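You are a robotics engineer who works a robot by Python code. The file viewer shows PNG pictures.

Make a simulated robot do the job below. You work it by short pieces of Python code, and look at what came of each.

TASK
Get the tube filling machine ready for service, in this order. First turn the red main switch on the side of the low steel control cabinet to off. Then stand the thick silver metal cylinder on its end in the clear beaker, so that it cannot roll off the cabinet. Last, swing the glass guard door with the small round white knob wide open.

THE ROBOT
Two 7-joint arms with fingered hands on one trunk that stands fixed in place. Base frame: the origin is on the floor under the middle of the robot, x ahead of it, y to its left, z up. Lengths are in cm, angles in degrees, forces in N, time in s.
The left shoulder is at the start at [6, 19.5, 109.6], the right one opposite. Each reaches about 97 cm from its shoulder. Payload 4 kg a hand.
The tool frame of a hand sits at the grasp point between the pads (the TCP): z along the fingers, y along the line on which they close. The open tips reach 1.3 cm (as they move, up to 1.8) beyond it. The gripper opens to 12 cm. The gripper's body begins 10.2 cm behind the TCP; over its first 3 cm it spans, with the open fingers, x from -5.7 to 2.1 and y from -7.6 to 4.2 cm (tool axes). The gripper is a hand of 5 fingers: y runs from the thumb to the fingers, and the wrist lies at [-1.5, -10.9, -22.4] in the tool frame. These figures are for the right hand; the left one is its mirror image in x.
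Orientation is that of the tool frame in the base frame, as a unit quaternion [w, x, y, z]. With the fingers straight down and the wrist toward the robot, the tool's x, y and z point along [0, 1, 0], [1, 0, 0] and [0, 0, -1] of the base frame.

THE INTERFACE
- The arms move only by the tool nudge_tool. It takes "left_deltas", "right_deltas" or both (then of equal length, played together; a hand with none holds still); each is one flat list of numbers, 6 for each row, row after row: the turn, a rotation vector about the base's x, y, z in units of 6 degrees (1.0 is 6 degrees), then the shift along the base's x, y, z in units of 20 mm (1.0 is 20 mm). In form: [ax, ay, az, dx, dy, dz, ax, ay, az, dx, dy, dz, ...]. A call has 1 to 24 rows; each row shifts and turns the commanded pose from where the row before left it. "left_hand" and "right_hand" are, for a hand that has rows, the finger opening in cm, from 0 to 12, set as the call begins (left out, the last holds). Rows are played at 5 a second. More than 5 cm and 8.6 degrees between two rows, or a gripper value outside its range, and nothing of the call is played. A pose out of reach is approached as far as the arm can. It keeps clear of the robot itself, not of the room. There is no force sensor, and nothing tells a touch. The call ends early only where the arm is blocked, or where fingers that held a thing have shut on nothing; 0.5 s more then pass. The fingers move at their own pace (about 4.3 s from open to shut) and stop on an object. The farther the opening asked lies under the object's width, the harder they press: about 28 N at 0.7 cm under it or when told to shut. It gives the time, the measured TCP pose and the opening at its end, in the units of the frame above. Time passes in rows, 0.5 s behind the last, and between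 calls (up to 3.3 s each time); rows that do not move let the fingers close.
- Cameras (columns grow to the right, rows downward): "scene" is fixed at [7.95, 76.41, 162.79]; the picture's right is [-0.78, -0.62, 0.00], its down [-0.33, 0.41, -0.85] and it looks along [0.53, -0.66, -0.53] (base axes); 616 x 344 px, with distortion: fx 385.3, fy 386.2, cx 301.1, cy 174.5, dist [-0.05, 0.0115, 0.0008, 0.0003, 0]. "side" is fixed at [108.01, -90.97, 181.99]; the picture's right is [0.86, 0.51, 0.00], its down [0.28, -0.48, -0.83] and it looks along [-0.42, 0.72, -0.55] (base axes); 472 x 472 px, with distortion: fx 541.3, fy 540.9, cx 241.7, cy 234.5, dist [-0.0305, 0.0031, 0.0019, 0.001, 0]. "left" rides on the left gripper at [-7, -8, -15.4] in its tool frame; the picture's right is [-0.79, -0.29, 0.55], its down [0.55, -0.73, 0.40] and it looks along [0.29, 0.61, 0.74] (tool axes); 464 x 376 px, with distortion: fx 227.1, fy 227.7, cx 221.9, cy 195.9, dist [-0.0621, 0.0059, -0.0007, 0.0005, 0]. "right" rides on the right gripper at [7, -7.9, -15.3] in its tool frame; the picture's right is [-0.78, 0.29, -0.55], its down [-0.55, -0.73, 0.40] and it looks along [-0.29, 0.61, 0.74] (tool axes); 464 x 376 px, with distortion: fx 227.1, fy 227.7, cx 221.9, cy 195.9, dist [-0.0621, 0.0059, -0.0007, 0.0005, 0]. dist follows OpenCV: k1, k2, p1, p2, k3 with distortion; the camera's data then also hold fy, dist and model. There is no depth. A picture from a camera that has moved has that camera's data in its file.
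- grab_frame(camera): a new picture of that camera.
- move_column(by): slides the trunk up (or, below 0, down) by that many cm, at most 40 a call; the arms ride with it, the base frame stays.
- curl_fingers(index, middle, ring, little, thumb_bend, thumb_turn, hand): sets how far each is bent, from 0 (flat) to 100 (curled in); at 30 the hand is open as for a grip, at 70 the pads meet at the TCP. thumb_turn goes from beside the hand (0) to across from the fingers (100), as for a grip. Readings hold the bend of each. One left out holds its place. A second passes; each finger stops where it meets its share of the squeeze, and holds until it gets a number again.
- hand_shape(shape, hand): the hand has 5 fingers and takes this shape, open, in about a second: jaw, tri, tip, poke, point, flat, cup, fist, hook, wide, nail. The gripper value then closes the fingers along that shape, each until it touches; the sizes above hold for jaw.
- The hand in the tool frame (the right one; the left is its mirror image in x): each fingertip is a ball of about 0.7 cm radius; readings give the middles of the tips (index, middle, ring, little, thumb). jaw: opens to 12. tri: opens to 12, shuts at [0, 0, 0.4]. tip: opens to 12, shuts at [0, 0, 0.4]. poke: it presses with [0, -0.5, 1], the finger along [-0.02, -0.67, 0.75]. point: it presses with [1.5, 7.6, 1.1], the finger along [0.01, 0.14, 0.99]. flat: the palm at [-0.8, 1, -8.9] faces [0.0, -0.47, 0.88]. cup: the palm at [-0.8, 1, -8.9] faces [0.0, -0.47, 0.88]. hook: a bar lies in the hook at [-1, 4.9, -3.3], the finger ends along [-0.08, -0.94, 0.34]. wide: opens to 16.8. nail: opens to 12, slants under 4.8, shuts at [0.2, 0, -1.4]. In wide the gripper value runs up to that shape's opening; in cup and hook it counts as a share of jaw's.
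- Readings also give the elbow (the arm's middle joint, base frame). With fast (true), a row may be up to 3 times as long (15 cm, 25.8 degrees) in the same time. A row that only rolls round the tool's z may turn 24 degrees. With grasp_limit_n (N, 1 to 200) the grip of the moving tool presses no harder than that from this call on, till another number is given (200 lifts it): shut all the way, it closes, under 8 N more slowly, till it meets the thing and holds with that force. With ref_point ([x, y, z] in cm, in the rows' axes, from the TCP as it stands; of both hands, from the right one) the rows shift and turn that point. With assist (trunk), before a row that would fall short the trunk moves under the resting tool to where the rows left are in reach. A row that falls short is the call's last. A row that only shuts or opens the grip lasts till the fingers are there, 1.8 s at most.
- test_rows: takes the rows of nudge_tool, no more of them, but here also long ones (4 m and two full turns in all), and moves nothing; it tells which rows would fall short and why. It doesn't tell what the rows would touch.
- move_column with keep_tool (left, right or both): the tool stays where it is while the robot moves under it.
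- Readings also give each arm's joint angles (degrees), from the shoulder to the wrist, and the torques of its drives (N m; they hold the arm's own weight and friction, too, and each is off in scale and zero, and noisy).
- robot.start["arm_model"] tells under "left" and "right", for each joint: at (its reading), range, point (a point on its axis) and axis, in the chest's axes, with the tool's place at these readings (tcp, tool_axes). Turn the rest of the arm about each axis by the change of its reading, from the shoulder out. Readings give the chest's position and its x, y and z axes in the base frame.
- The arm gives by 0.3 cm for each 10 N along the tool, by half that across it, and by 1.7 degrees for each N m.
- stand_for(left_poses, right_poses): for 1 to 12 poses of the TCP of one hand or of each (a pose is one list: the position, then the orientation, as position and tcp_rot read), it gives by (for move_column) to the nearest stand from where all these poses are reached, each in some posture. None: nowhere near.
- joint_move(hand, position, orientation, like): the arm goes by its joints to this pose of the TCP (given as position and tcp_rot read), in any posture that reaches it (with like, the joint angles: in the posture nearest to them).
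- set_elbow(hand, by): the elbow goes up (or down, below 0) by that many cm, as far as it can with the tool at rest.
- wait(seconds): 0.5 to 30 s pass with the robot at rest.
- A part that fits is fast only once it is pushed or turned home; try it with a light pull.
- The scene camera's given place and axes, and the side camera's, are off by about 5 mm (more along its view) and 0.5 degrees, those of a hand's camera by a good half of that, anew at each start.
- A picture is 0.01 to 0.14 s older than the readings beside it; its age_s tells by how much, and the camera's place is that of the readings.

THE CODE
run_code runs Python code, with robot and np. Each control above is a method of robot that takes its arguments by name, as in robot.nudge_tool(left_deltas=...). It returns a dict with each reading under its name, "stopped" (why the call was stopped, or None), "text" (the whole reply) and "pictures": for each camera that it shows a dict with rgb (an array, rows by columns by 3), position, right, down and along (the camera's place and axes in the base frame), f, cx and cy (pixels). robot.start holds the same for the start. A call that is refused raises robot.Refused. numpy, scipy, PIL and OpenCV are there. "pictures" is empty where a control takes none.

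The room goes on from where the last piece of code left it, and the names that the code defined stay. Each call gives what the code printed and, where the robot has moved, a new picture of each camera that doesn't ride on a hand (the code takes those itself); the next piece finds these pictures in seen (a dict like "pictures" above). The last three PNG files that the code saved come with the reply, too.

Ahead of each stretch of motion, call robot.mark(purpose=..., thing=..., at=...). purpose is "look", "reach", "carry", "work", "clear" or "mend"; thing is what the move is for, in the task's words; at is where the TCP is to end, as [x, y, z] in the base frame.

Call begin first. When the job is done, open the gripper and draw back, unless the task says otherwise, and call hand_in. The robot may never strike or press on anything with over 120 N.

Request:
begin()

```text
The code runs in /workdir/runs/start0.
time: 0.0
left_position: [53.19, 32.2, 122.11]
left_tcp_rot: [-0.001, 0.707, 0.707, -0.001]
left_gripper_width: 11.94
left_shape: jaw
left_bend: [30.0, 30.0, 30.0, 30.0, 30.0, 97.0]
left_fingertips: [[-0.64, 6.74, 0.48], [1.04, 6.71, 0.48], [2.77, 6.82, -0.04], [4.34, 6.87, -1.77], [0.0, -6.65, 0.17]]
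left_joint angles: [0.3, -6.4, 6.7, 103.5, -25.9, 48.9, 11.1]
left_joint torques: [-3.77, -10.09, 4.29, -9.45, -0.95, -0.94, -0.07]
left_elbow: [5.79, 31.37, 143.26]
right_position: [57.27, -21.77, 130.6]
right_tcp_rot: [-0.001, 0.707, 0.708, 0.0]
right_gripper_width: 11.95
right_shape: jaw
right_bend: [30.0, 30.0, 30.0, 30.0, 30.0, 97.0]
right_fingertips: [[0.62, 6.66, 0.52], [-1.13, 6.65, 0.51], [-2.76, 6.83, 0.08], [-4.27, 6.91, -1.78], [-0.01, -6.67, 0.23]]
right_joint angles: [-9.6, 3.6, 14.6, 86.8, -34.4, 63.8, 25.4]
right_joint torques: [-2.97, -10.33, 4.45, -8.45, -1.23, -0.73, 0.21]
right_elbow: [11.64, -29.7, 142.97]
trunk travel left (down, up): [-51.8, 7.2]
chest position: [0.12, -0.02, 109.54]
chest axes: [[1.0, 0.0, -0.0013], [0.0, 1.0, -0.0002], [0.0013, 0.0002, 1.0]]
at 0 s; pictures: scene, side
```

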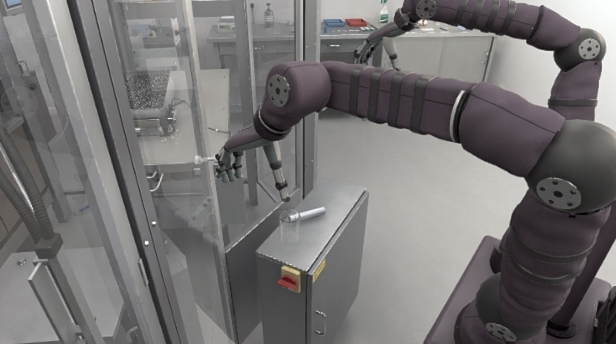

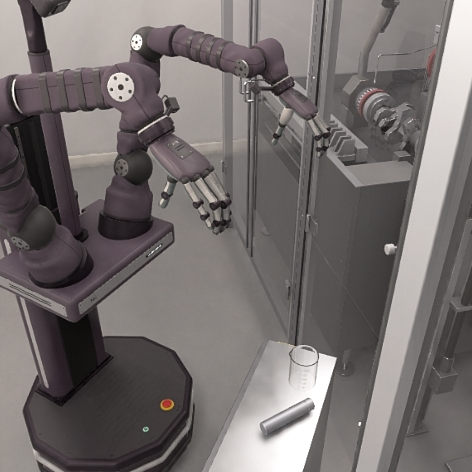

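```python
from PIL import Image
import cv2, json
print(robot.start.keys())
print(robot.start['arm_model'])
P={}
for c in ['scene','side','left','right']:
    r=robot.grab_frame(camera=c)
    P[c]=r['pictures'][c]
    print(c,{k:v for k,v in P[c].items() if k!='rgb'})
def save(p,name,box=None,s=2):
    im=Image.fromarray(p['rgb'] if isinstance(p,dict) else p)
    if box: im=im.crop(box)
    im=im.resize((int(im.width*s),int(im.height*s)),Image.BICUBIC); im.save(name)
save(P['scene'],'a.png',s=2.5); save(P['left'],'b.png'); save(P['right'],'c.png')
```

```text
dict_keys(['stopped', 'text', 'time', 'left_position', 'left_tcp_rot', 'left_gripper_width', 'left_shape', 'left_bend', 'left_fingertips', 'left_joint angles', 'left_joint torques', 'left_elbow', 'right_position', 'right_tcp_rot', 'right_gripper_width', 'right_shape', 'right_bend', 'right_fingertips', 'right_joint angles', 'right_joint torques', 'right_elbow', 'trunk travel left (down, up)', 'chest position', 'chest axes', 'pictures', 'arm_model'])
{'left': {'at': [0.27, -6.35, 6.72, 103.49, -25.93, 48.89, 11.13], 'range': [[-129.0, 129.0], [-84.0, 118.0], [-147.0, 147.0], [2.0, 147.0], [-164.0, 164.0], [-115.0, 115.0], [-172.0, 172.0]], 'point': [[5.88, 13.75, -15.57], [5.86, 19.44, 0.04], [4.68, 23.04, 9.91], [5.64, 31.17, 33.47], [17.26, 30.71, 36.13], [41.98, 33.58, 34.99], [46.2, 33.58, 29.41]], 'axis': [[-0.0012, 0.3427, 0.9395], [-0.0043, 0.9394, -0.3427], [0.1118, -0.3401, -0.9337], [0.112, 0.9379, -0.3282], [-0.9863, 0.1453, 0.0787], [0.1539, 0.9812, 0.1165], [-0.603, -0.0001, 0.7977]], 'slides': [False, False, False, False, False, False, False], 'tcp': [52.88, 32.08, 12.64], 'tool_axes': [[0.0, 1.0, 0.0001], [1.0, 0.0, 0.0015], [0.0015, 0.0001, -1.0]]}, 'right': {'at': [-9.57, 3.59, 14.55, 86.85, -34.45, 63.77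, 25.45], 'range': [[-129.0, 129.0], [-84.0, 118.0], [-147.0, 147.0], [2.0, 147.0], [-164.0, 164.0], [-115.0, 115.0], [-172.0, 172.0]], 'point': [[5.88, -13.78, -15.58], [5.86, -19.49, 0.03], [6.5, -23.0, 9.98], [11.42, -29.68, 33.51], [21.79, -26.65, 38.57], [45.97, -23.24, 43.52], [50.19, -23.24, 37.93]], 'axis': [[0.0012, 0.3431, -0.9393], [-0.1666, 0.9262, 0.3381], [0.0605, -0.3327, 0.9411], [-0.4086, 0.852, 0.3274], [0.9127, 0.3854, 0.136], [-0.3428, 0.903, -0.2589], [0.603, 0.0002, -0.7978]], 'slides': [False, False, False, False, False, False, False], 'tcp': [56.86, -21.74, 21.17], 'tool_axes': [[0.0, 1.0, 0.0002], [1.0, 0.0, 0.0015], [0.0015, 0.0002, -1.0]]}}
scene {'position': array([  7.95,  76.41, 162.79]), 'right': array([-0.7833, -0.6217,  0.    ]), 'down': array([-0.3293,  0.4148, -0.8482]), 'along': array([ 0.5273, -0.6644, -0.5296]), 'f': 385.3, 'cx': 301.1, 'cy': 174.5, 'fy': 386.2, 'dist': array([-0.05  ,  0.0115,  0.0008,  0.0003,  0.    ]), 'model': 'radial', 'age_s': 0.032}
side {'position': array([108.01, -90.97, 181.99]), 'right': array([0.8629, 0.5054, 0.    ]), 'down': array([ 0.2785, -0.4755, -0.8345]), 'along': array([-0.4218,  0.72  , -0.5511]), 'f': 541.3, 'cx': 241.7, 'cy': 234.5, 'fy': 540.9, 'dist': array([-0.0305,  0.0031,  0.0019,  0.001 ,  0.    ]), 'model': 'radial', 'age_s': 0.041}
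left {'position': array([ 45.26,  25.07, 137.44]), 'right': array([-0.2902, -0.7857, -0.5462]), 'down': array([-0.7358,  0.5482, -0.3976]), 'along': array([ 0.6119,  0.2865, -0.7373]), 'f': 227.1, 'cx': 221.9, 'cy': 195.9, 'fy': 227.7, 'dist': array([-0.0621,  0.0059, -0.0007,  0.0005,  0.    ]), 'model': 'radial', 'age_s': 0.04}
right {'position': array([ 49.43, -14.76, 146.06]), 'right': array([ 0.2925, -0.7852,  0.5458]), 'down': array([-0.7352, -0.5496, -0.3967]), 'along': array([ 0.6115, -0.2851, -0.7381]), 'f': 227.1, 'cx': 221.9, 'cy': 195.9, 'fy': 227.7, 'dist': array([-0.0621,  0.0059, -0.0007,  0.0005,  0.    ]), 'model': 'radial', 'age_s': 0.043}
at 0 s; pictures: a.png, b.png, c.png
```

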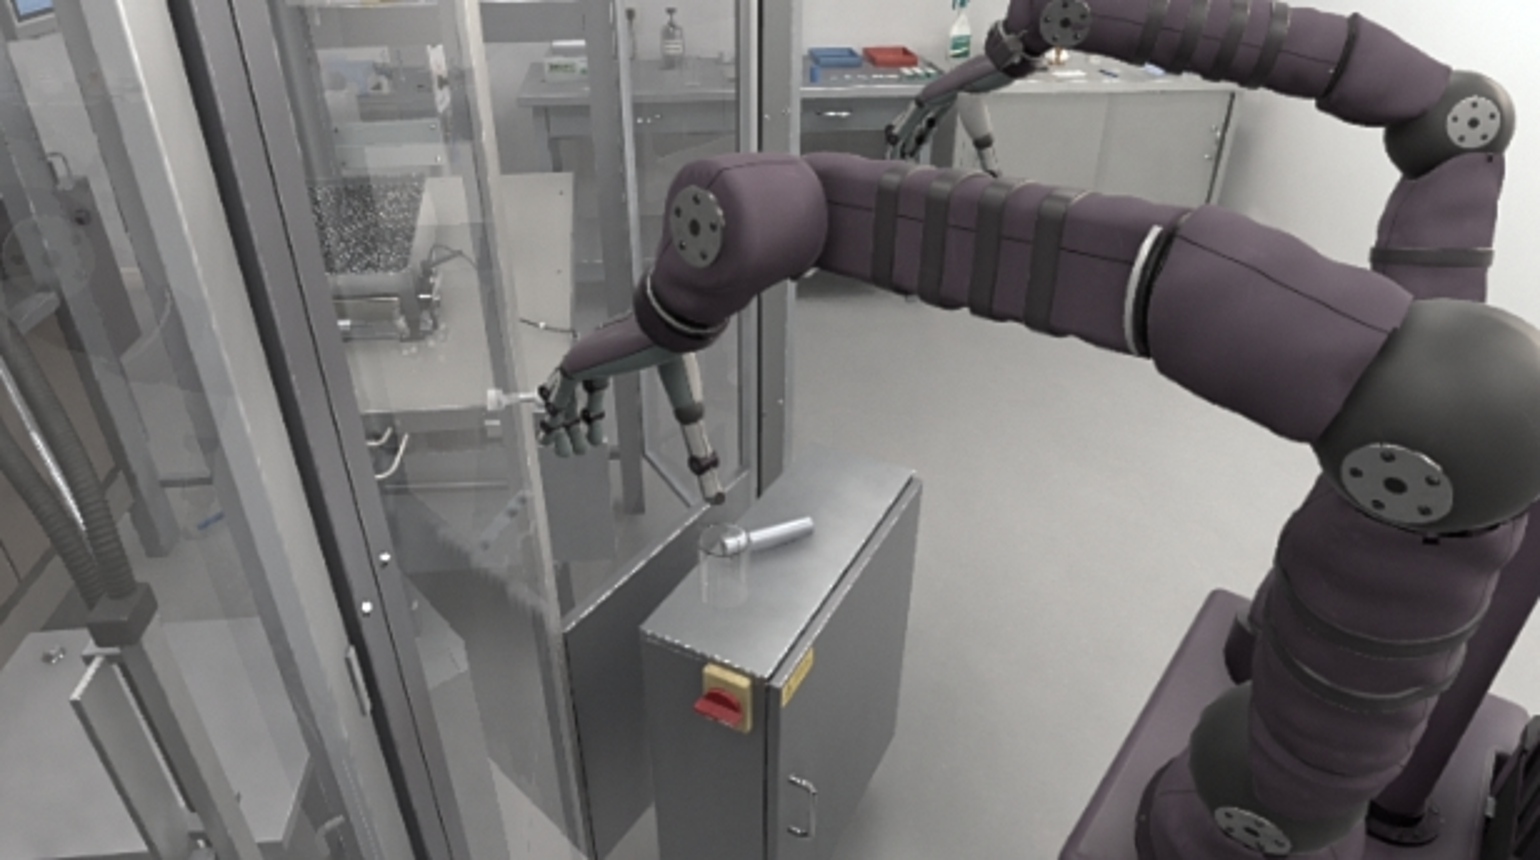

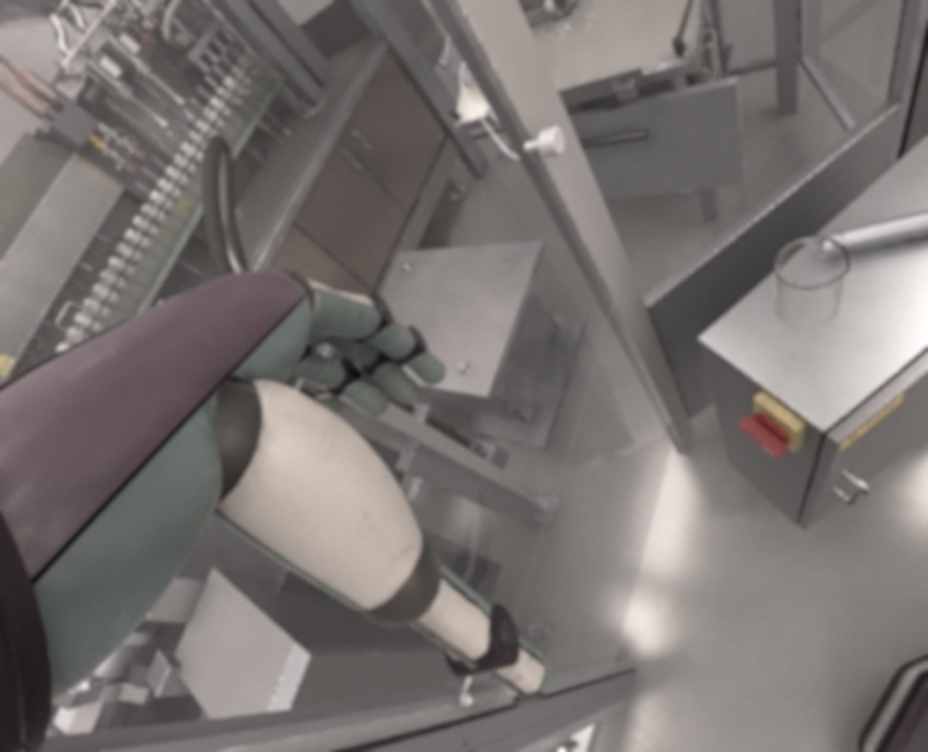

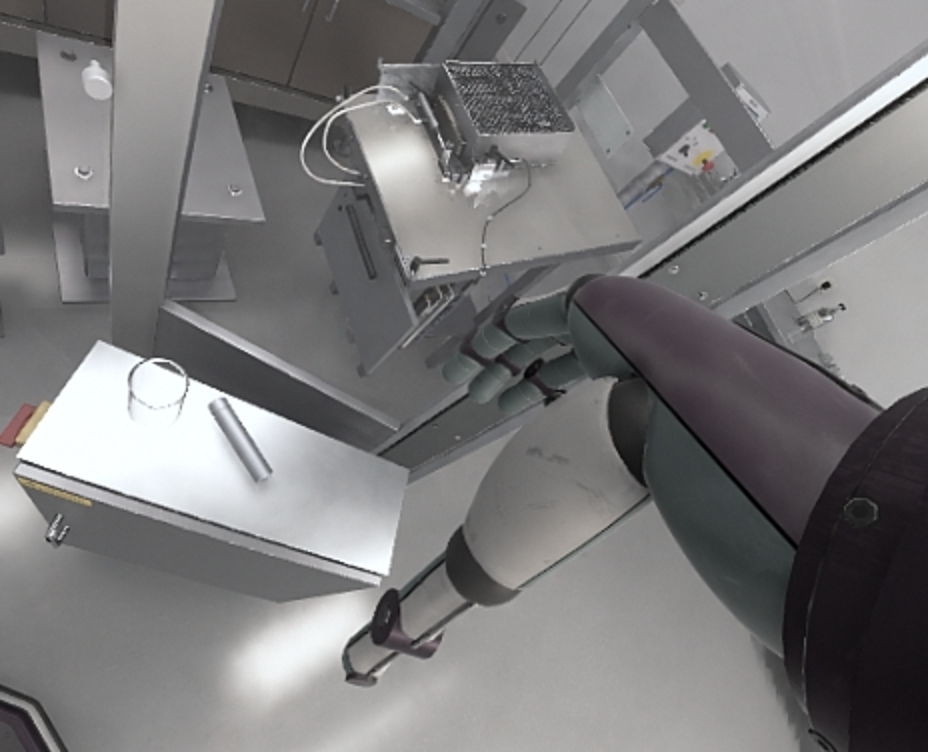

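```python
from PIL import ImageDraw
def crop(p,box,s=8,grid=10):
    im=Image.fromarray(p['rgb']).crop(box); im=im.resize((im.width*s,im.height*s),Image.BICUBIC)
    d=ImageDraw.Draw(im)
    for u in range((box[0]//grid+1)*grid,box[2],grid):
        x=(u-box[0]+.5)*s; d.line([x,0,x,8],fill=(0,255,0)); d.text((x+2,8),str(u),fill=(255,255,0))
    for v in range((box[1]//grid+1)*grid,box[3],grid):
        y=(v-box[1]+.5)*s; d.line([0,y,8,y],fill=(0,255,0)); d.text((10,y-4),str(v),fill=(255,255,0))
    return im
crop(P['scene'],(245,175,380,305),8).save('a.png')
crop(P['left'],(335,90,464,270),6).save('b.png')
save(P['side'],'c.png',s=2.5)
```

```text
at 0 s; pictures: a.png, b.png, c.png
```

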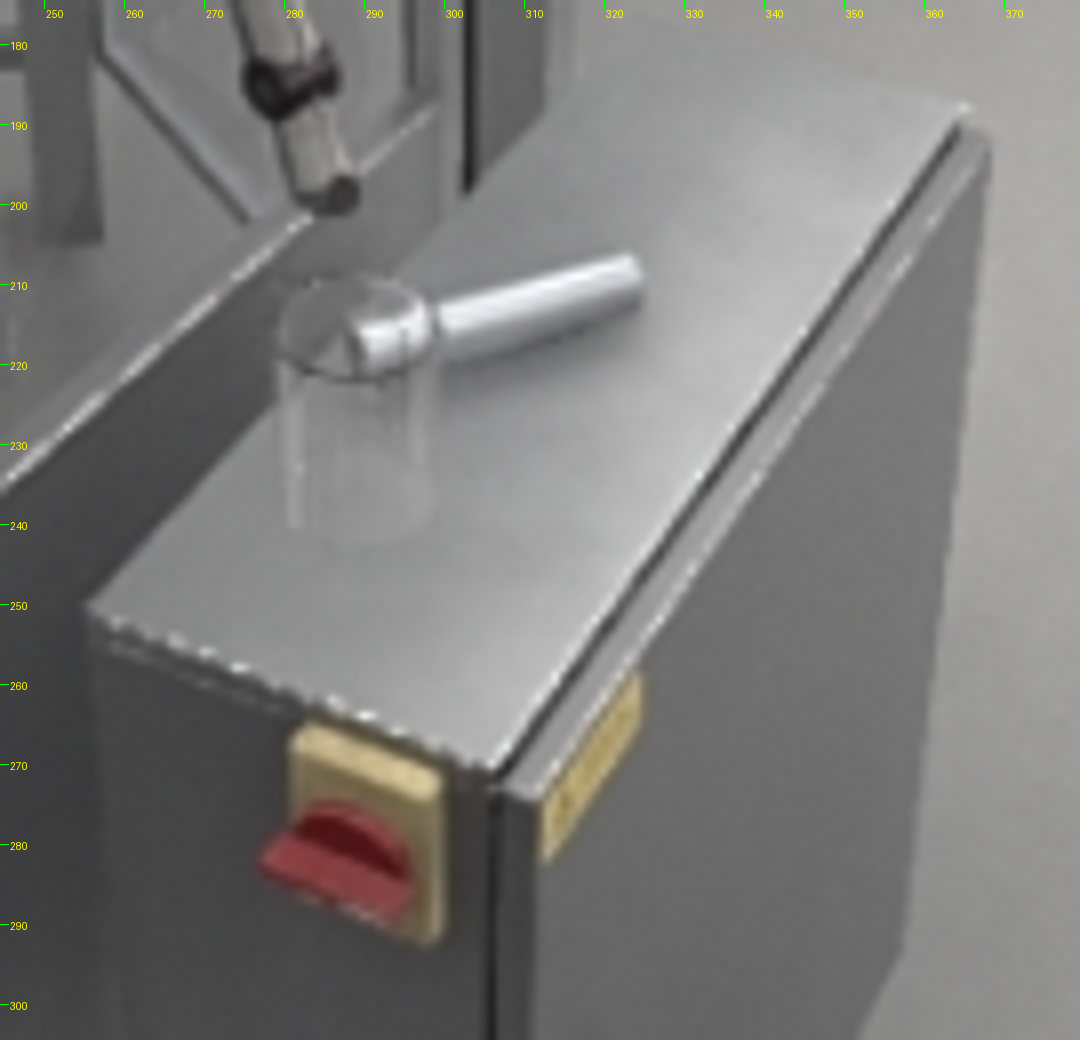

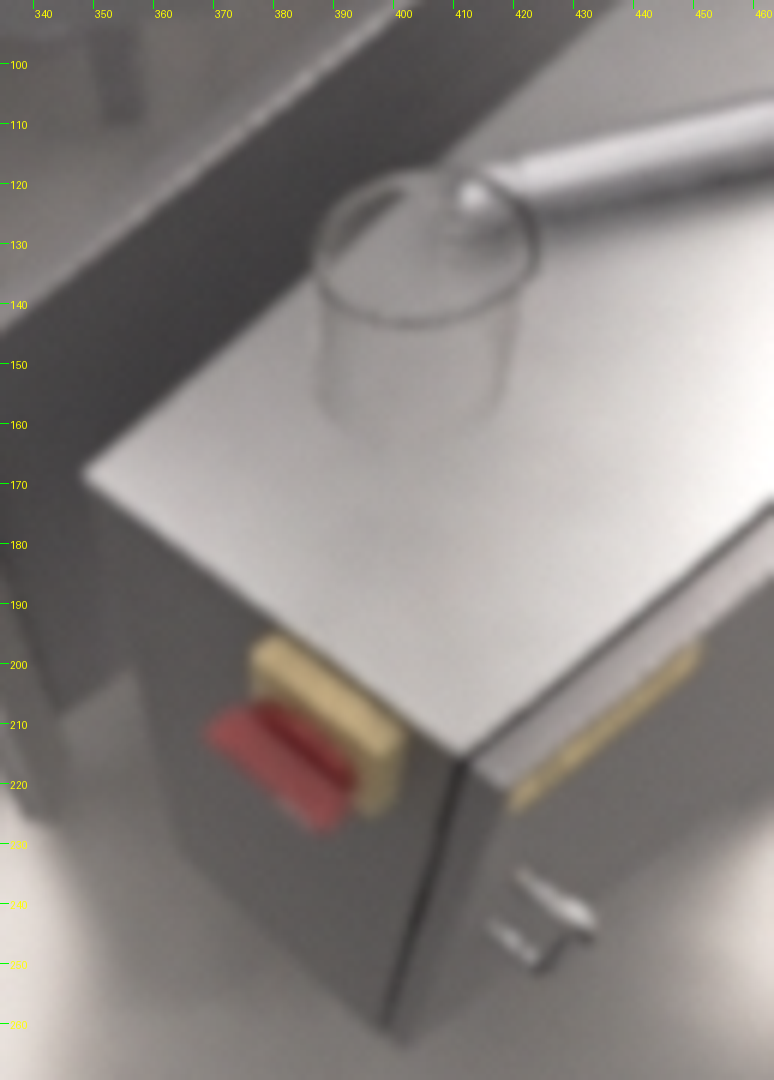

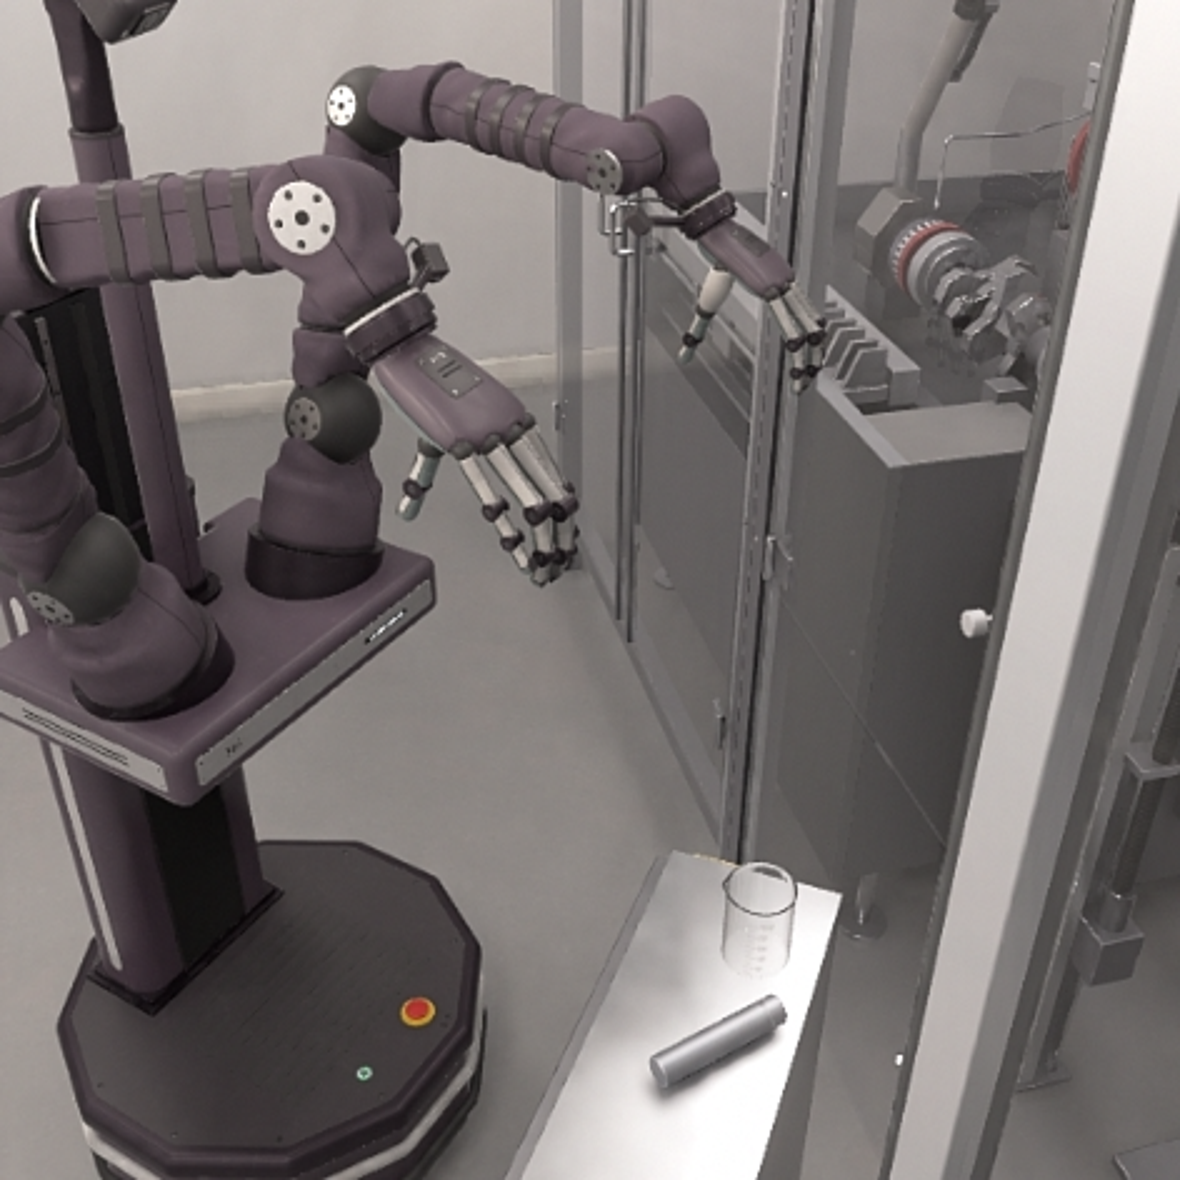

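```python
crop(P['side'],(235,325,355,445),8).save('a.png')
crop(P['right'],(0,160,215,305),5).save('b.png')
ims=[crop(P['side'],(370,230,410,270),10),crop(P['scene'],(180,140,220,180),10),crop(P['left'],(250,50,290,90),10),crop(P['right'],(28,20,68,60),10)]
def cat(ims,name):
    W=sum(i.width for i in ims);H=max(i.height for i in ims);o=Image.new('RGB',(W,H));x=0
    for i in ims:o.paste(i,(x,0));x+=i.width
    o.save(name)
cat(ims,'c.png')
```

```text
at 0 s; pictures: a.png, b.png, c.png
```

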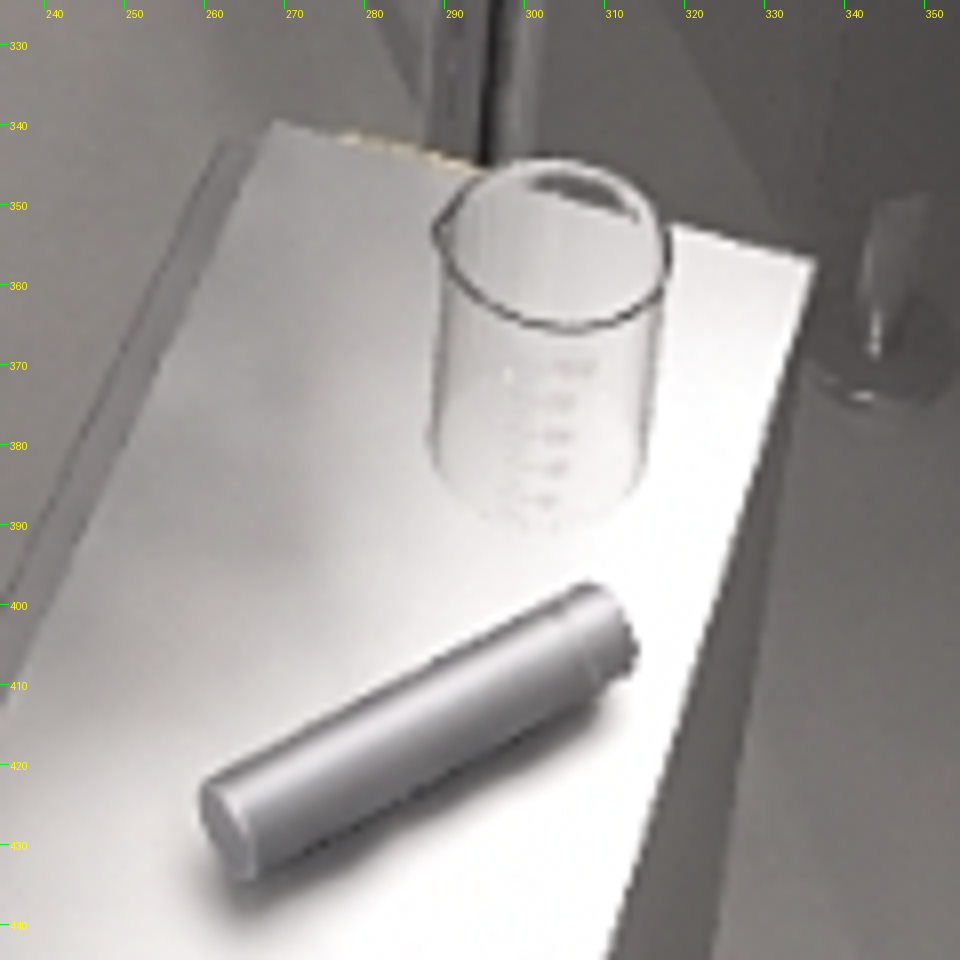

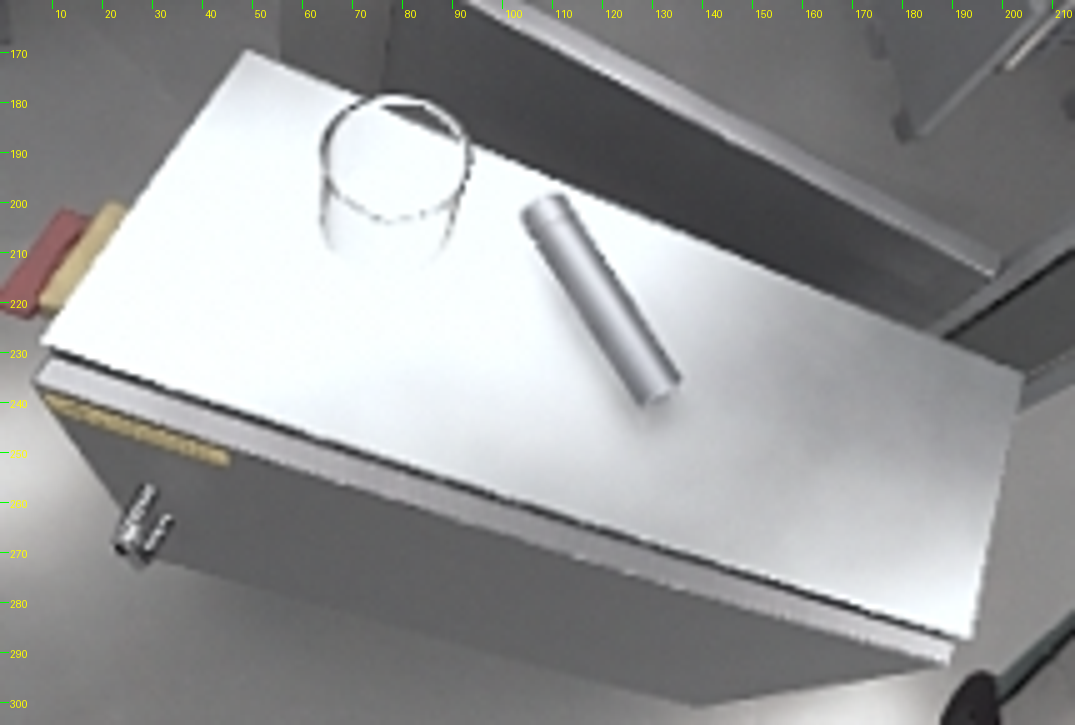

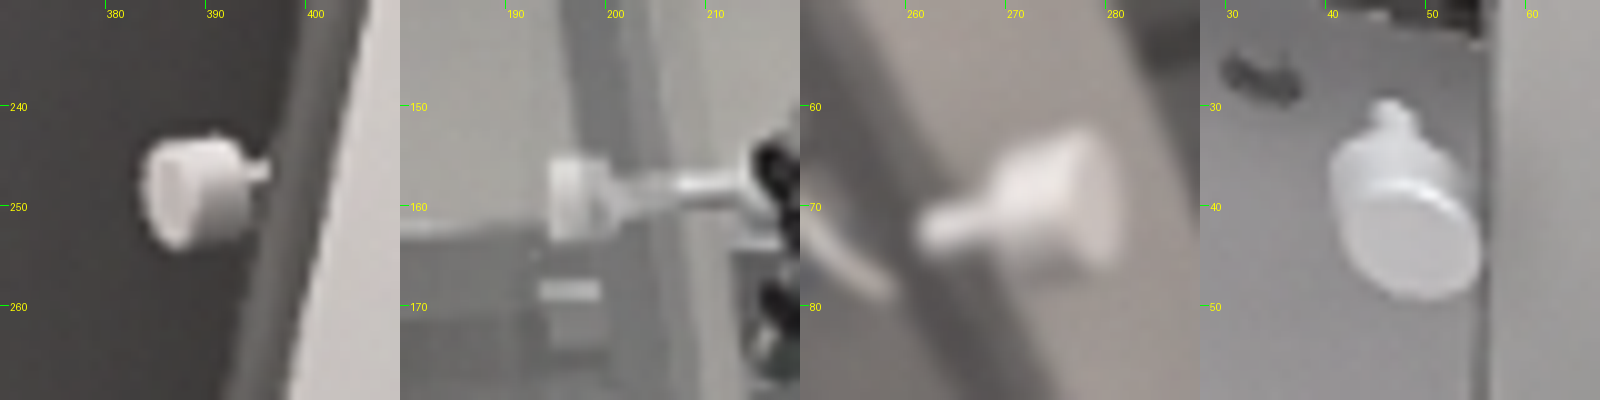

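```python
from scipy.spatial.transform import Rotation as Rot
from scipy.optimize import least_squares
np.set_printoptions(precision=2,suppress=True)
def K(p): return np.array([[p['f'],0,p['cx']],[0,p.get('fy',p['f']),p['cy']],[0,0,1.]])
def Rc(p): return np.array([p['right'],p['down'],p['along']])
def ray(p,uv):
    x=cv2.undistortPointsIter(np.array([[uv]],float),K(p),np.array(p['dist']),None,None,(3,50,1e-9))[0,0]
    d=Rc(p).T@np.array([x[0],x[1],1]); return np.array(p['position']),d/np.linalg.norm(d)
def proj(p,X):
    X=np.atleast_2d(np.array(X,float)); Y=(X-p['position'])@Rc(p).T
    return cv2.projectPoints(Y,np.zeros(3),np.zeros(3),K(p),np.array(p['dist']))[0][:,0]
def tri(obs,name=''):
    A=np.zeros((3,3));b=np.zeros(3)
    for p,uv in obs:
        o,d=ray(p,uv);M=np.eye(3)-np.outer(d,d);A+=M;b+=M@o
    X=np.linalg.solve(A,b)
    print(name,X,[ (proj(p,X)[0]-uv).round(1) for p,uv in obs]); return X
def onz(p,uv,z):
    o,d=ray(p,uv);return o+d*(z-o[2])/d[2]
def onplane(p,uv,X,n):
    o,d=ray(p,uv);return o+d*((X-o)@n)/(d@n)
S,D,L,R=P['scene'],P['side'],P['left'],P['right']
cFL=tri([(S,(255,250)),(D,(336.5,357)),(L,(348,168.5)),(R,(48.7,169.3))],'far left')
cNL=tri([(S,(306,270.8)),(D,(268.7,339.5)),(L,(411,215.5)),(R,(7.5,228))],'near left')
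cNR=tri([(S,(365.3,187.5)),(R,(194,287))],'near right')
print(onz(R,(204,234.5),cNL[2]))
kf=tri([(D,(386.5,249.3)),(L,(278.5,69.3)),(R,(48.7,43.6))],'knob face')
ks=tri([(D,(396,246.5)),(L,(262,72.5)),(R,(46,30.5))],'knob stem')
bk=tri([(S,(288.8,215.3)),(D,(304,355)),(L,(405.3,130.5)),(R,(78.8,191))],'beaker rim')
c1=tri([(S,(288,218)),(D,(311,402.5)),(L,(411,125)),(R,(108,200.7))],'cyl far')
c2=tri([(S,(323.5,210)),(D,(263,428)),(R,(131.5,237.8))],'cyl near')
s1=tri([(S,(277,281.5)),(L,(368.5,211.5))],'sw far out top')
s2=tri([(S,(293,288.5)),(L,(389,227.5))],'sw near out top')
y1=tri([(S,(280.7,267.3)),(L,(376,198.5)),(R,(21.5,199.5))],'plate far out top')
y2=tri([(S,(298,274.3)),(L,(398.5,215)),(R,(7,219.5))],'plate near out top')
y3=tri([(S,(298.3,292.5)),(L,(396.3,225.7))],'plate near out bottom')
```

```text
far left [78.75 11.07 74.51] [array([ 1.4, -1.6]), array([3.4, 0.6]), array([0.2, 1.4]), array([-1.6,  1. ])]
near left [59.91  7.74 74.27] [array([ 1.5, -1.6]), array([3.1, 1.1]), array([-0.5,  1.1]), array([-2.1,  1.7])]
near right [ 70.64 -46.15  72.07] [array([-0., -0.]), array([-0. ,  0.1])]
[ 88.63 -41.53  74.27]
knob face [ 85.27  15.3  109.95] [array([ 1.7, -0.8]), array([ 2.1, -0.1]), array([-1. ,  0.2])]
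knob stem [ 87.12  17.62 110.28] [array([ 3.1, -1.7]), array([ 3.6, -0.2]), array([-1.9,  0.6])]
beaker rim [74.12 -1.28 83.88] [array([ 1.7, -1.9]), array([3.2, 0.7]), array([-1.3,  2.2]), array([-1.2,  1.4])]
cyl far [79.42 -7.47 75.93] [array([ 2.5, -1. ]), array([3.3, 0.9]), array([-1.9,  0.2]), array([-1.7,  1. ])]
cyl near [ 72.89 -19.47  75.61] [array([ 1. , -1.2]), array([4., 1.]), array([-1.9,  2.2])]
sw far out top [68.07 13.05 67.76] [array([0.3, 0.1]), array([-0.4, -0.2])]
sw near out top [61.99 11.85 67.66] [array([1.2, 0.1]), array([-1.6, -0.6])]
plate far out top [68.5  10.63 72.32] [array([ 0.1, -0.8]), array([-1.4,  0.6]), array([0.3, 0.9])]
plate near out top [62.2   9.48 72.42] [array([ 0.3, -1. ]), array([-2.5,  0.5]), array([0.3, 1.5])]
plate near out bottom [62.36  9.08 63.08] [array([0.5, 0. ]), array([-0.7, -0.2])]
at 0 s; pictures: none, as the robot has not moved
```

```python
cat([crop(D,(260,60,350,360),4,20),crop(S,(60,0,260,344),3,20)],'a.png')
cat([crop(D,(150,170,240,245),8),crop(D,(265,105,340,165),8)],'b.png')
cat([crop(S,(205,140,300,210),8),crop(S,(345,30,410,80),8)],'c.png')
h=tri([(D,(311,223)),(S,(143,272))],'hinge')
st=robot.start
def Rq(q): return Rot.from_quat([q[1],q[2],q[3],q[0]])
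def qR(r): q=r.as_quat(); return [q[3],q[0],q[1],q[2]]
for hnd in ['left','right']:
    T=Rq(st[hnd+'_tcp_rot']).apply(st[hnd+'_fingertips'])+st[hnd+'_position']
    print(hnd,T); print(proj(S,T)); print(proj(D,T)); print(proj(P[hnd],T))
```

```text
hinge [62.43 46.47 98.47] [array([ 29.9, -15.9]), array([46.9, 14.7])]
left [[ 59.93  31.56 121.61]
 [ 59.9   33.24 121.61]
 [ 60.01  34.97 122.13]
 [ 60.06  36.54 123.86]
 [ 46.54  32.2  121.96]]
[[238.62 170.64]
 [232.69 174.09]
 [225.65 175.29]
 [218.48 171.  ]
 [286.3  193.92]]
[[319.63 153.54]
 [322.07 151.19]
 [325.19 147.14]
 [328.24 139.11]
 [275.41 140.96]]
[[214.74 186.37]
 [201.92 195.91]
 [185.7  202.39]
 [162.35 203.93]
 [260.47 337.77]]
right [[ 63.93 -21.14 130.07]
 [ 63.92 -22.89 130.08]
 [ 64.1  -24.52 130.51]
 [ 64.19 -26.03 132.36]
 [ 50.6  -21.79 130.38]]
[[358.78  67.37]
 [361.89  66.01]
 [364.29  63.24]
 [367.15  55.87]
 [401.95  74.77]]
[[226.46 222.55]
 [221.25 227.02]
 [217.12 229.58]
 [212.51 224.75]
 [164.81 203.86]]
[[227.19 187.7 ]
 [240.67 197.43]
 [255.74 203.2 ]
 [279.54 203.79]
 [180.3  338.66]]
at 0 s; pictures: a.png, b.png, c.png
```

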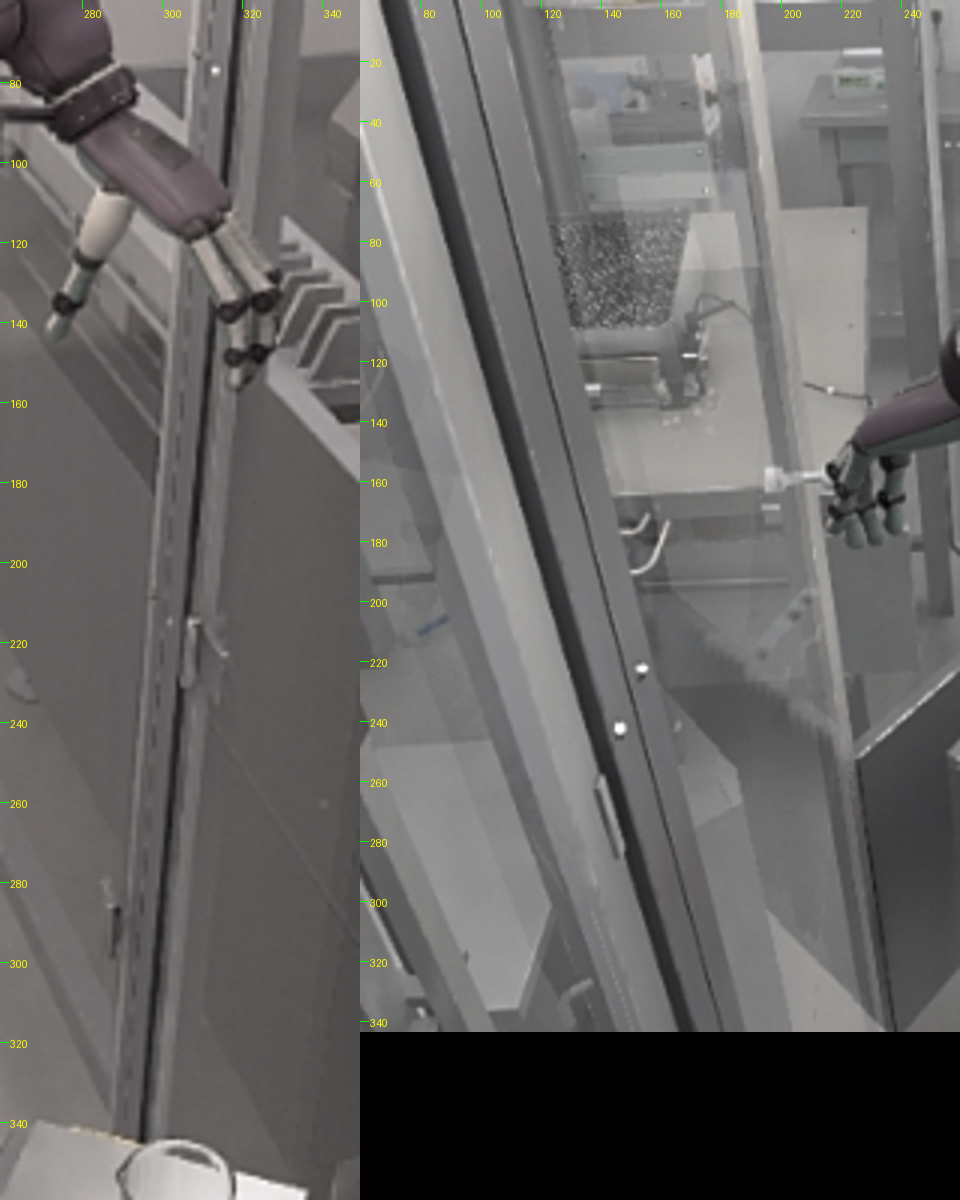

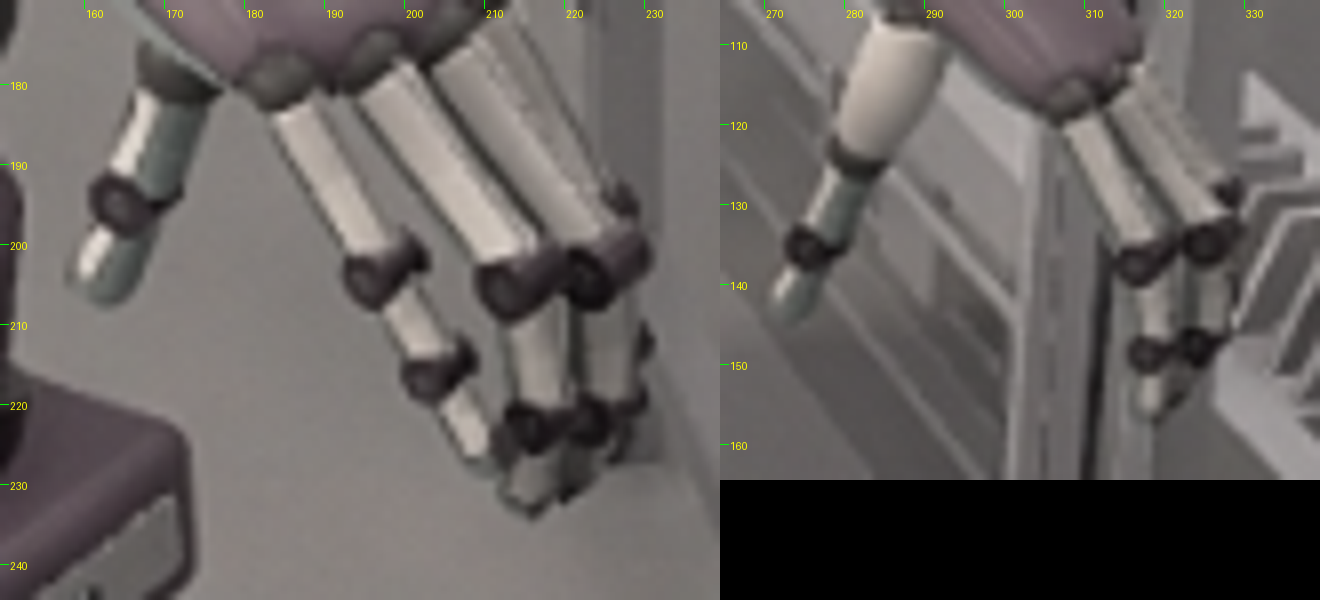

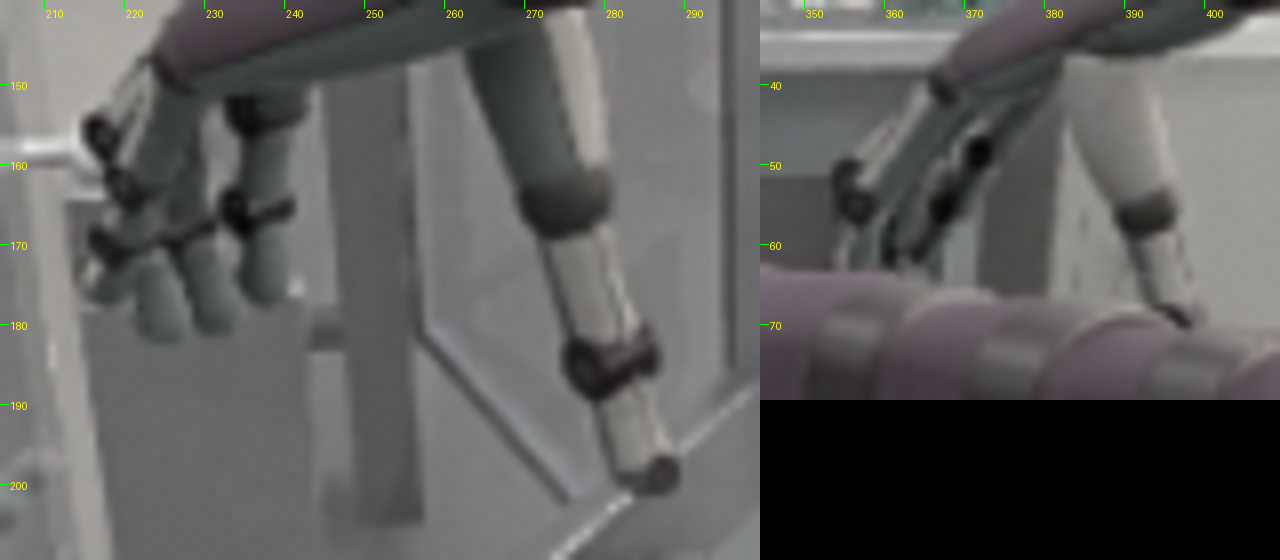

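```python
def mark(im,box,s,uvs,col=(255,0,0),r=3):
    d=ImageDraw.Draw(im)
    for u,v in uvs:
        x=(u-box[0]+.5)*s;y=(v-box[1]+.5)*s; d.ellipse([x-r,y-r,x+r,y+r],outline=col)
    return im
def tipsW(r,h): return Rq(r[h+'_tcp_rot']).apply(r[h+'_fingertips'])+r[h+'_position']
ims=[]
for h,bs in [('left',[(150,160,230,215),(230,310,280,360)]),('right',[(210,160,290,215),(160,310,210,360)])]:
    for b in bs: ims.append(mark(crop(P[h],b,6),b,6,proj(P[h],tipsW(st,h))))
cat(ims,'a.png')
crop(L,(180,0,400,376),3,20).save('b.png')
crop(R,(0,0,240,200),4,20).save('c.png')
```

```text
at 0 s; pictures: a.png, b.png, c.png
```

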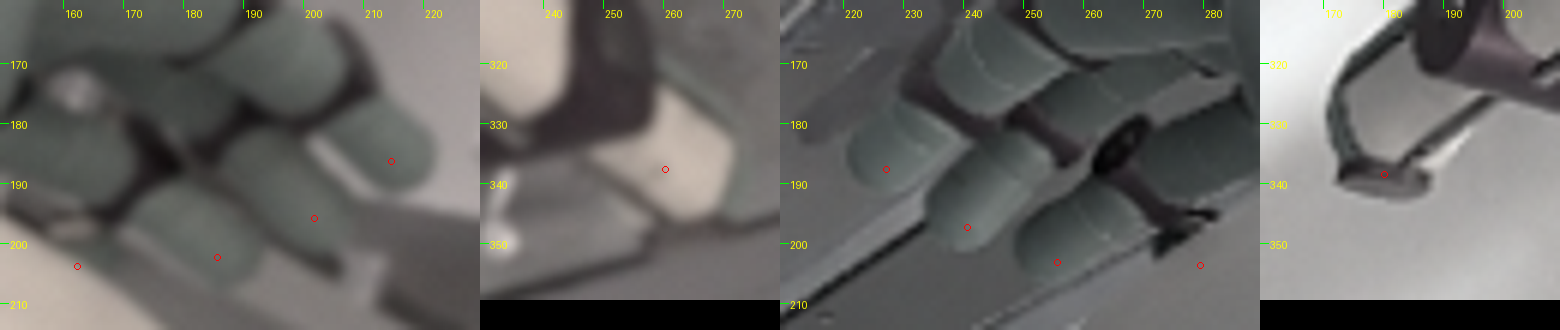

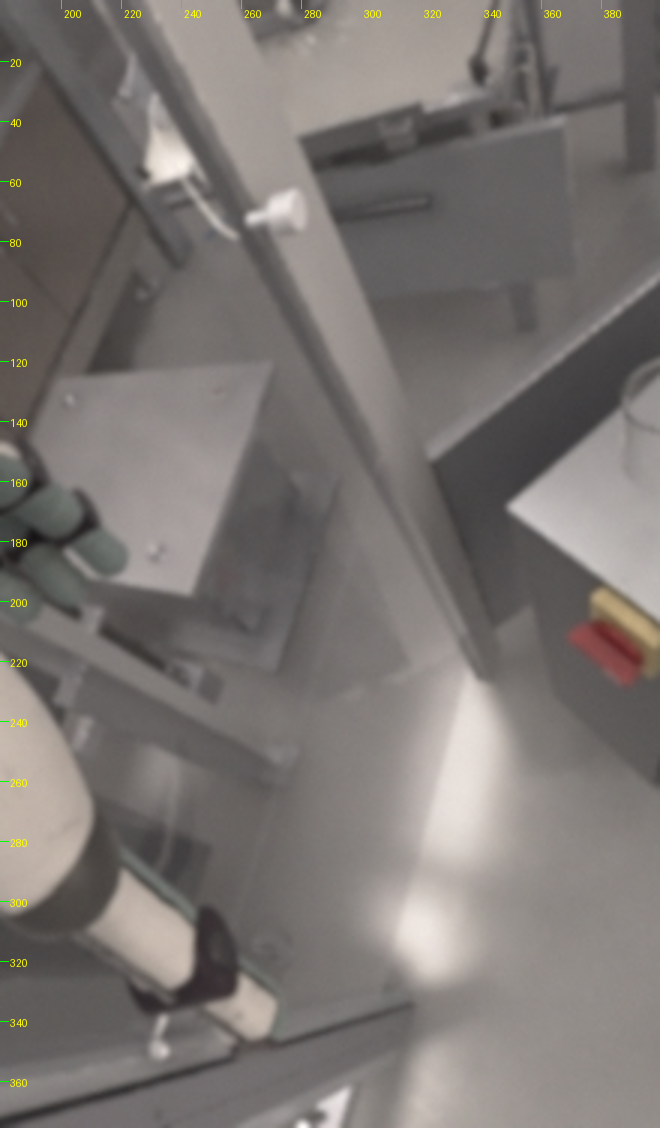

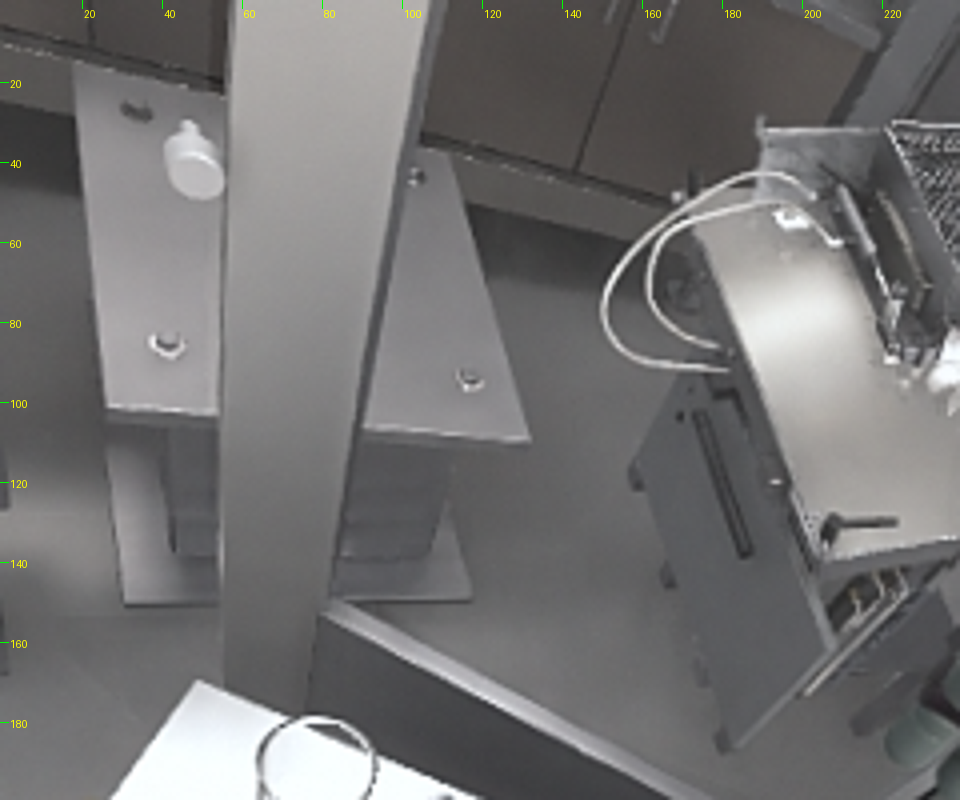

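```python
for c in P: P[c]['cam']=c
CAMS=['scene','side','left','right']
CORR={c:np.zeros(6) for c in CAMS}
def cor(p,cc=None):
    cc=CORR[p['cam']] if cc is None else cc
    R0=Rc(p); R1=Rot.from_rotvec(np.radians(cc[:3])).as_matrix()@R0
    q=dict(p); q['right'],q['down'],q['along']=R1; q['position']=p['position']+R0.T@cc[3:]; return q
TL,TR=tipsW(st,'left'),tipsW(st,'right')
KN=[(D,TR[4],(162.5,204.2)),(D,TR[2],(215.7,230.5)),(D,TL[4],(273.2,142)),(D,TL[0],(318.5,154.7)),
(S,TL[0],(237.5,174.7)),(S,TL[1],(231,178.3)),(S,TL[2],(224.3,179.3)),(S,TL[3],(217.5,175)),(S,TL[4],(285,197.5)),
(L,TL[0],(215.5,185.3)),(L,TL[2],(186.5,201)),(R,TR[0],(227,185)),(R,TR[1],(240,194.5)),(R,TR[2],(255,200))]
OB={'cFL':[(S,(255,250)),(D,(336.5,357)),(L,(348,168.5)),(R,(48.7,169.3))],
'cNL':[(S,(306,270.8)),(D,(268.7,339.5)),(L,(411,215.5)),(R,(7.5,228))],
'cNR':[(S,(365.3,187.5)),(R,(194,287))],
'kf':[(D,(386.5,249.3)),(L,(278.5,69.3)),(R,(48.7,43.6))],
'bk':[(S,(288.8,215.3)),(D,(304,355)),(L,(405.3,130.5)),(R,(78.8,191))],
'c2':[(S,(323.5,210)),(D,(263,428)),(R,(131.5,237.8))],
'c1':[(D,(311,402.5)),(R,(108,200.7)),(S,(288,218))],
'y1':[(S,(280.7,267.3)),(L,(376,198.5)),(R,(21.5,199.5))],
'y2':[(S,(298,274.3)),(L,(398.5,215)),(R,(7,219.5))],
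'y3':[(S,(298.3,292.5)),(L,(396.3,225.7))],
's1':[(S,(277,281.5)),(L,(368.5,211.5))],
's2':[(S,(293,288.5)),(L,(389,227.5))],
'ks':[(L,(262,72.5)),(R,(46,30.5)),(D,(396,246.5))],
'bolt':[(L,(231.3,183.5)),(R,(41,85.3))],
'plc':[(L,(270.5,120)),(R,(131.7,109))],
'plc2':[(L,(243.5,197.5)),(R,(25.5,101))],
}
def BA(verbose=True):
    names=list(OB); X0=[]
    for n in names:
        A=np.zeros((3,3));b=np.zeros(3)
        for p,uv in OB[n]:
            o,d=ray(cor(p),uv);M=np.eye(3)-np.outer(d,d);A+=M;b+=M@o
        X0.append(np.linalg.solve(A,b))
    sig={'scene':[.35,.35,.35,.35,.35,.7],'side':[.35,.35,.35,.35,.35,.7],'left':[.22,.22,.22,.2,.2,.4],'right':[.22,.22,.22,.2,.2,.4]}
    def f(x):
        C={c:x[6*i:6*i+6] for i,c in enumerate(CAMS)};X=x[24:].reshape(-1,3);r=[]
        for c in CAMS:r+=list(C[c]/sig[c])
        for p,Xk,uv in KN:r+=list((proj(cor(p,C[p['cam']]),Xk)[0]-uv)/1.0)
        for n,Xn in zip(names,X):
            for p,uv in OB[n]:r+=list((proj(cor(p,C[p['cam']]),Xn)[0]-uv)/0.6)
        d=dict(zip(names,X))
        r+=[(d['cFL'][2]-d['cNL'][2])/.05,(d['cNR'][2]-d['cNL'][2])/.05]
        return np.array(r)
    s=least_squares(f,np.r_[np.concatenate([CORR[c] for c in CAMS]),np.ravel(X0)],loss='soft_l1',f_scale=1.5)
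    for i,c in enumerate(CAMS):CORR[c]=s.x[6*i:6*i+6]
    X=dict(zip(names,s.x[24:].reshape(-1,3)))
    if verbose:
        print(CORR)
        for n in names: print(n,X[n],[tuple((proj(cor(p),X[n])[0]-uv).round(1).tolist()) for p,uv in OB[n]])
        print([tuple((proj(cor(p),Xk)[0]-uv).round(1).tolist()) for p,Xk,uv in KN])
    return X
X=BA()
```

```text
{'scene': array([-0.31, -0.23,  0.07,  0.01, -0.36, -0.41]), 'side': array([-0.09, -0.26,  0.32, -0.01, -0.05, -0.23]), 'left': array([ 0.09, -0.08, -0.05, -0.07,  0.08,  0.16]), 'right': array([-0.01,  0.07, -0.09,  0.02,  0.28, -0.71])}
cFL [78.66 11.12 75.02] [(-0.2, 0.4), (0.0, 0.2), (0.2, 0.1), (0.1, -0.1)]
cNL [59.82  7.8  75.01] [(-0.1, -0.0), (-0.0, -0.1), (0.2, -0.3), (-0.2, -0.2)]
cNR [ 69.24 -44.85  75.  ] [(0.1, -0.4), (-0.2, -0.0)]
kf [ 85.37  15.77 109.95] [(-0.2, 0.1), (-0.0, 0.1), (0.1, -0.2)]
bk [73.98 -1.24 84.43] [(0.3, -0.0), (-0.3, -0.1), (-0.5, 0.1), (0.4, 0.0)]
c2 [ 72.84 -19.57  76.38] [(-0.4, -0.0), (0.2, -0.1), (0.1, 0.6)]
c1 [79.43 -7.47 76.65] [(0.0, 0.0), (0.1, -0.7), (0.9, 0.4)]
y1 [67.81 10.71 73.75] [(-0.2, 0.1), (0.2, -0.1), (-0.1, -0.1)]
y2 [61.58  9.55 73.85] [(-0.0, -0.2), (-0.3, -0.0), (-0.0, 0.4)]
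y3 [61.46  9.71 65.71] [(-0.3, -0.0), (0.2, 0.1)]
s1 [66.96 13.6  70.38] [(-0.2, -0.0), (0.1, 0.1)]
s2 [61.05 12.32 70.11] [(0.8, 0.1), (-0.4, -0.2)]
ks [ 87.4   18.15 110.23] [(1.0, -0.0), (-0.4, 0.1), (2.0, -0.5)]
bolt [125.29  53.27  44.37] [(0.3, 0.3), (0.1, -0.3)]
plc [147.24  16.55  44.72] [(-0.1, -0.1), (-0.0, 0.1)]
plc2 [112.56  50.3   44.97] [(-0.0, -0.0), (-0.0, 0.0)]
[(0.2, 0.3), (-0.9, 0.0), (0.2, 0.3), (-1.0, 0.4), (-0.2, -0.3), (0.4, -0.5), (0.1, -0.3), (-0.3, -0.2), (-0.3, 0.3), (-0.4, -0.1), (-0.7, 0.4), (0.1, 0.2), (0.2, 0.2), (-0.2, 0.3)]
at 0 s; pictures: none, as the robot has not moved
```

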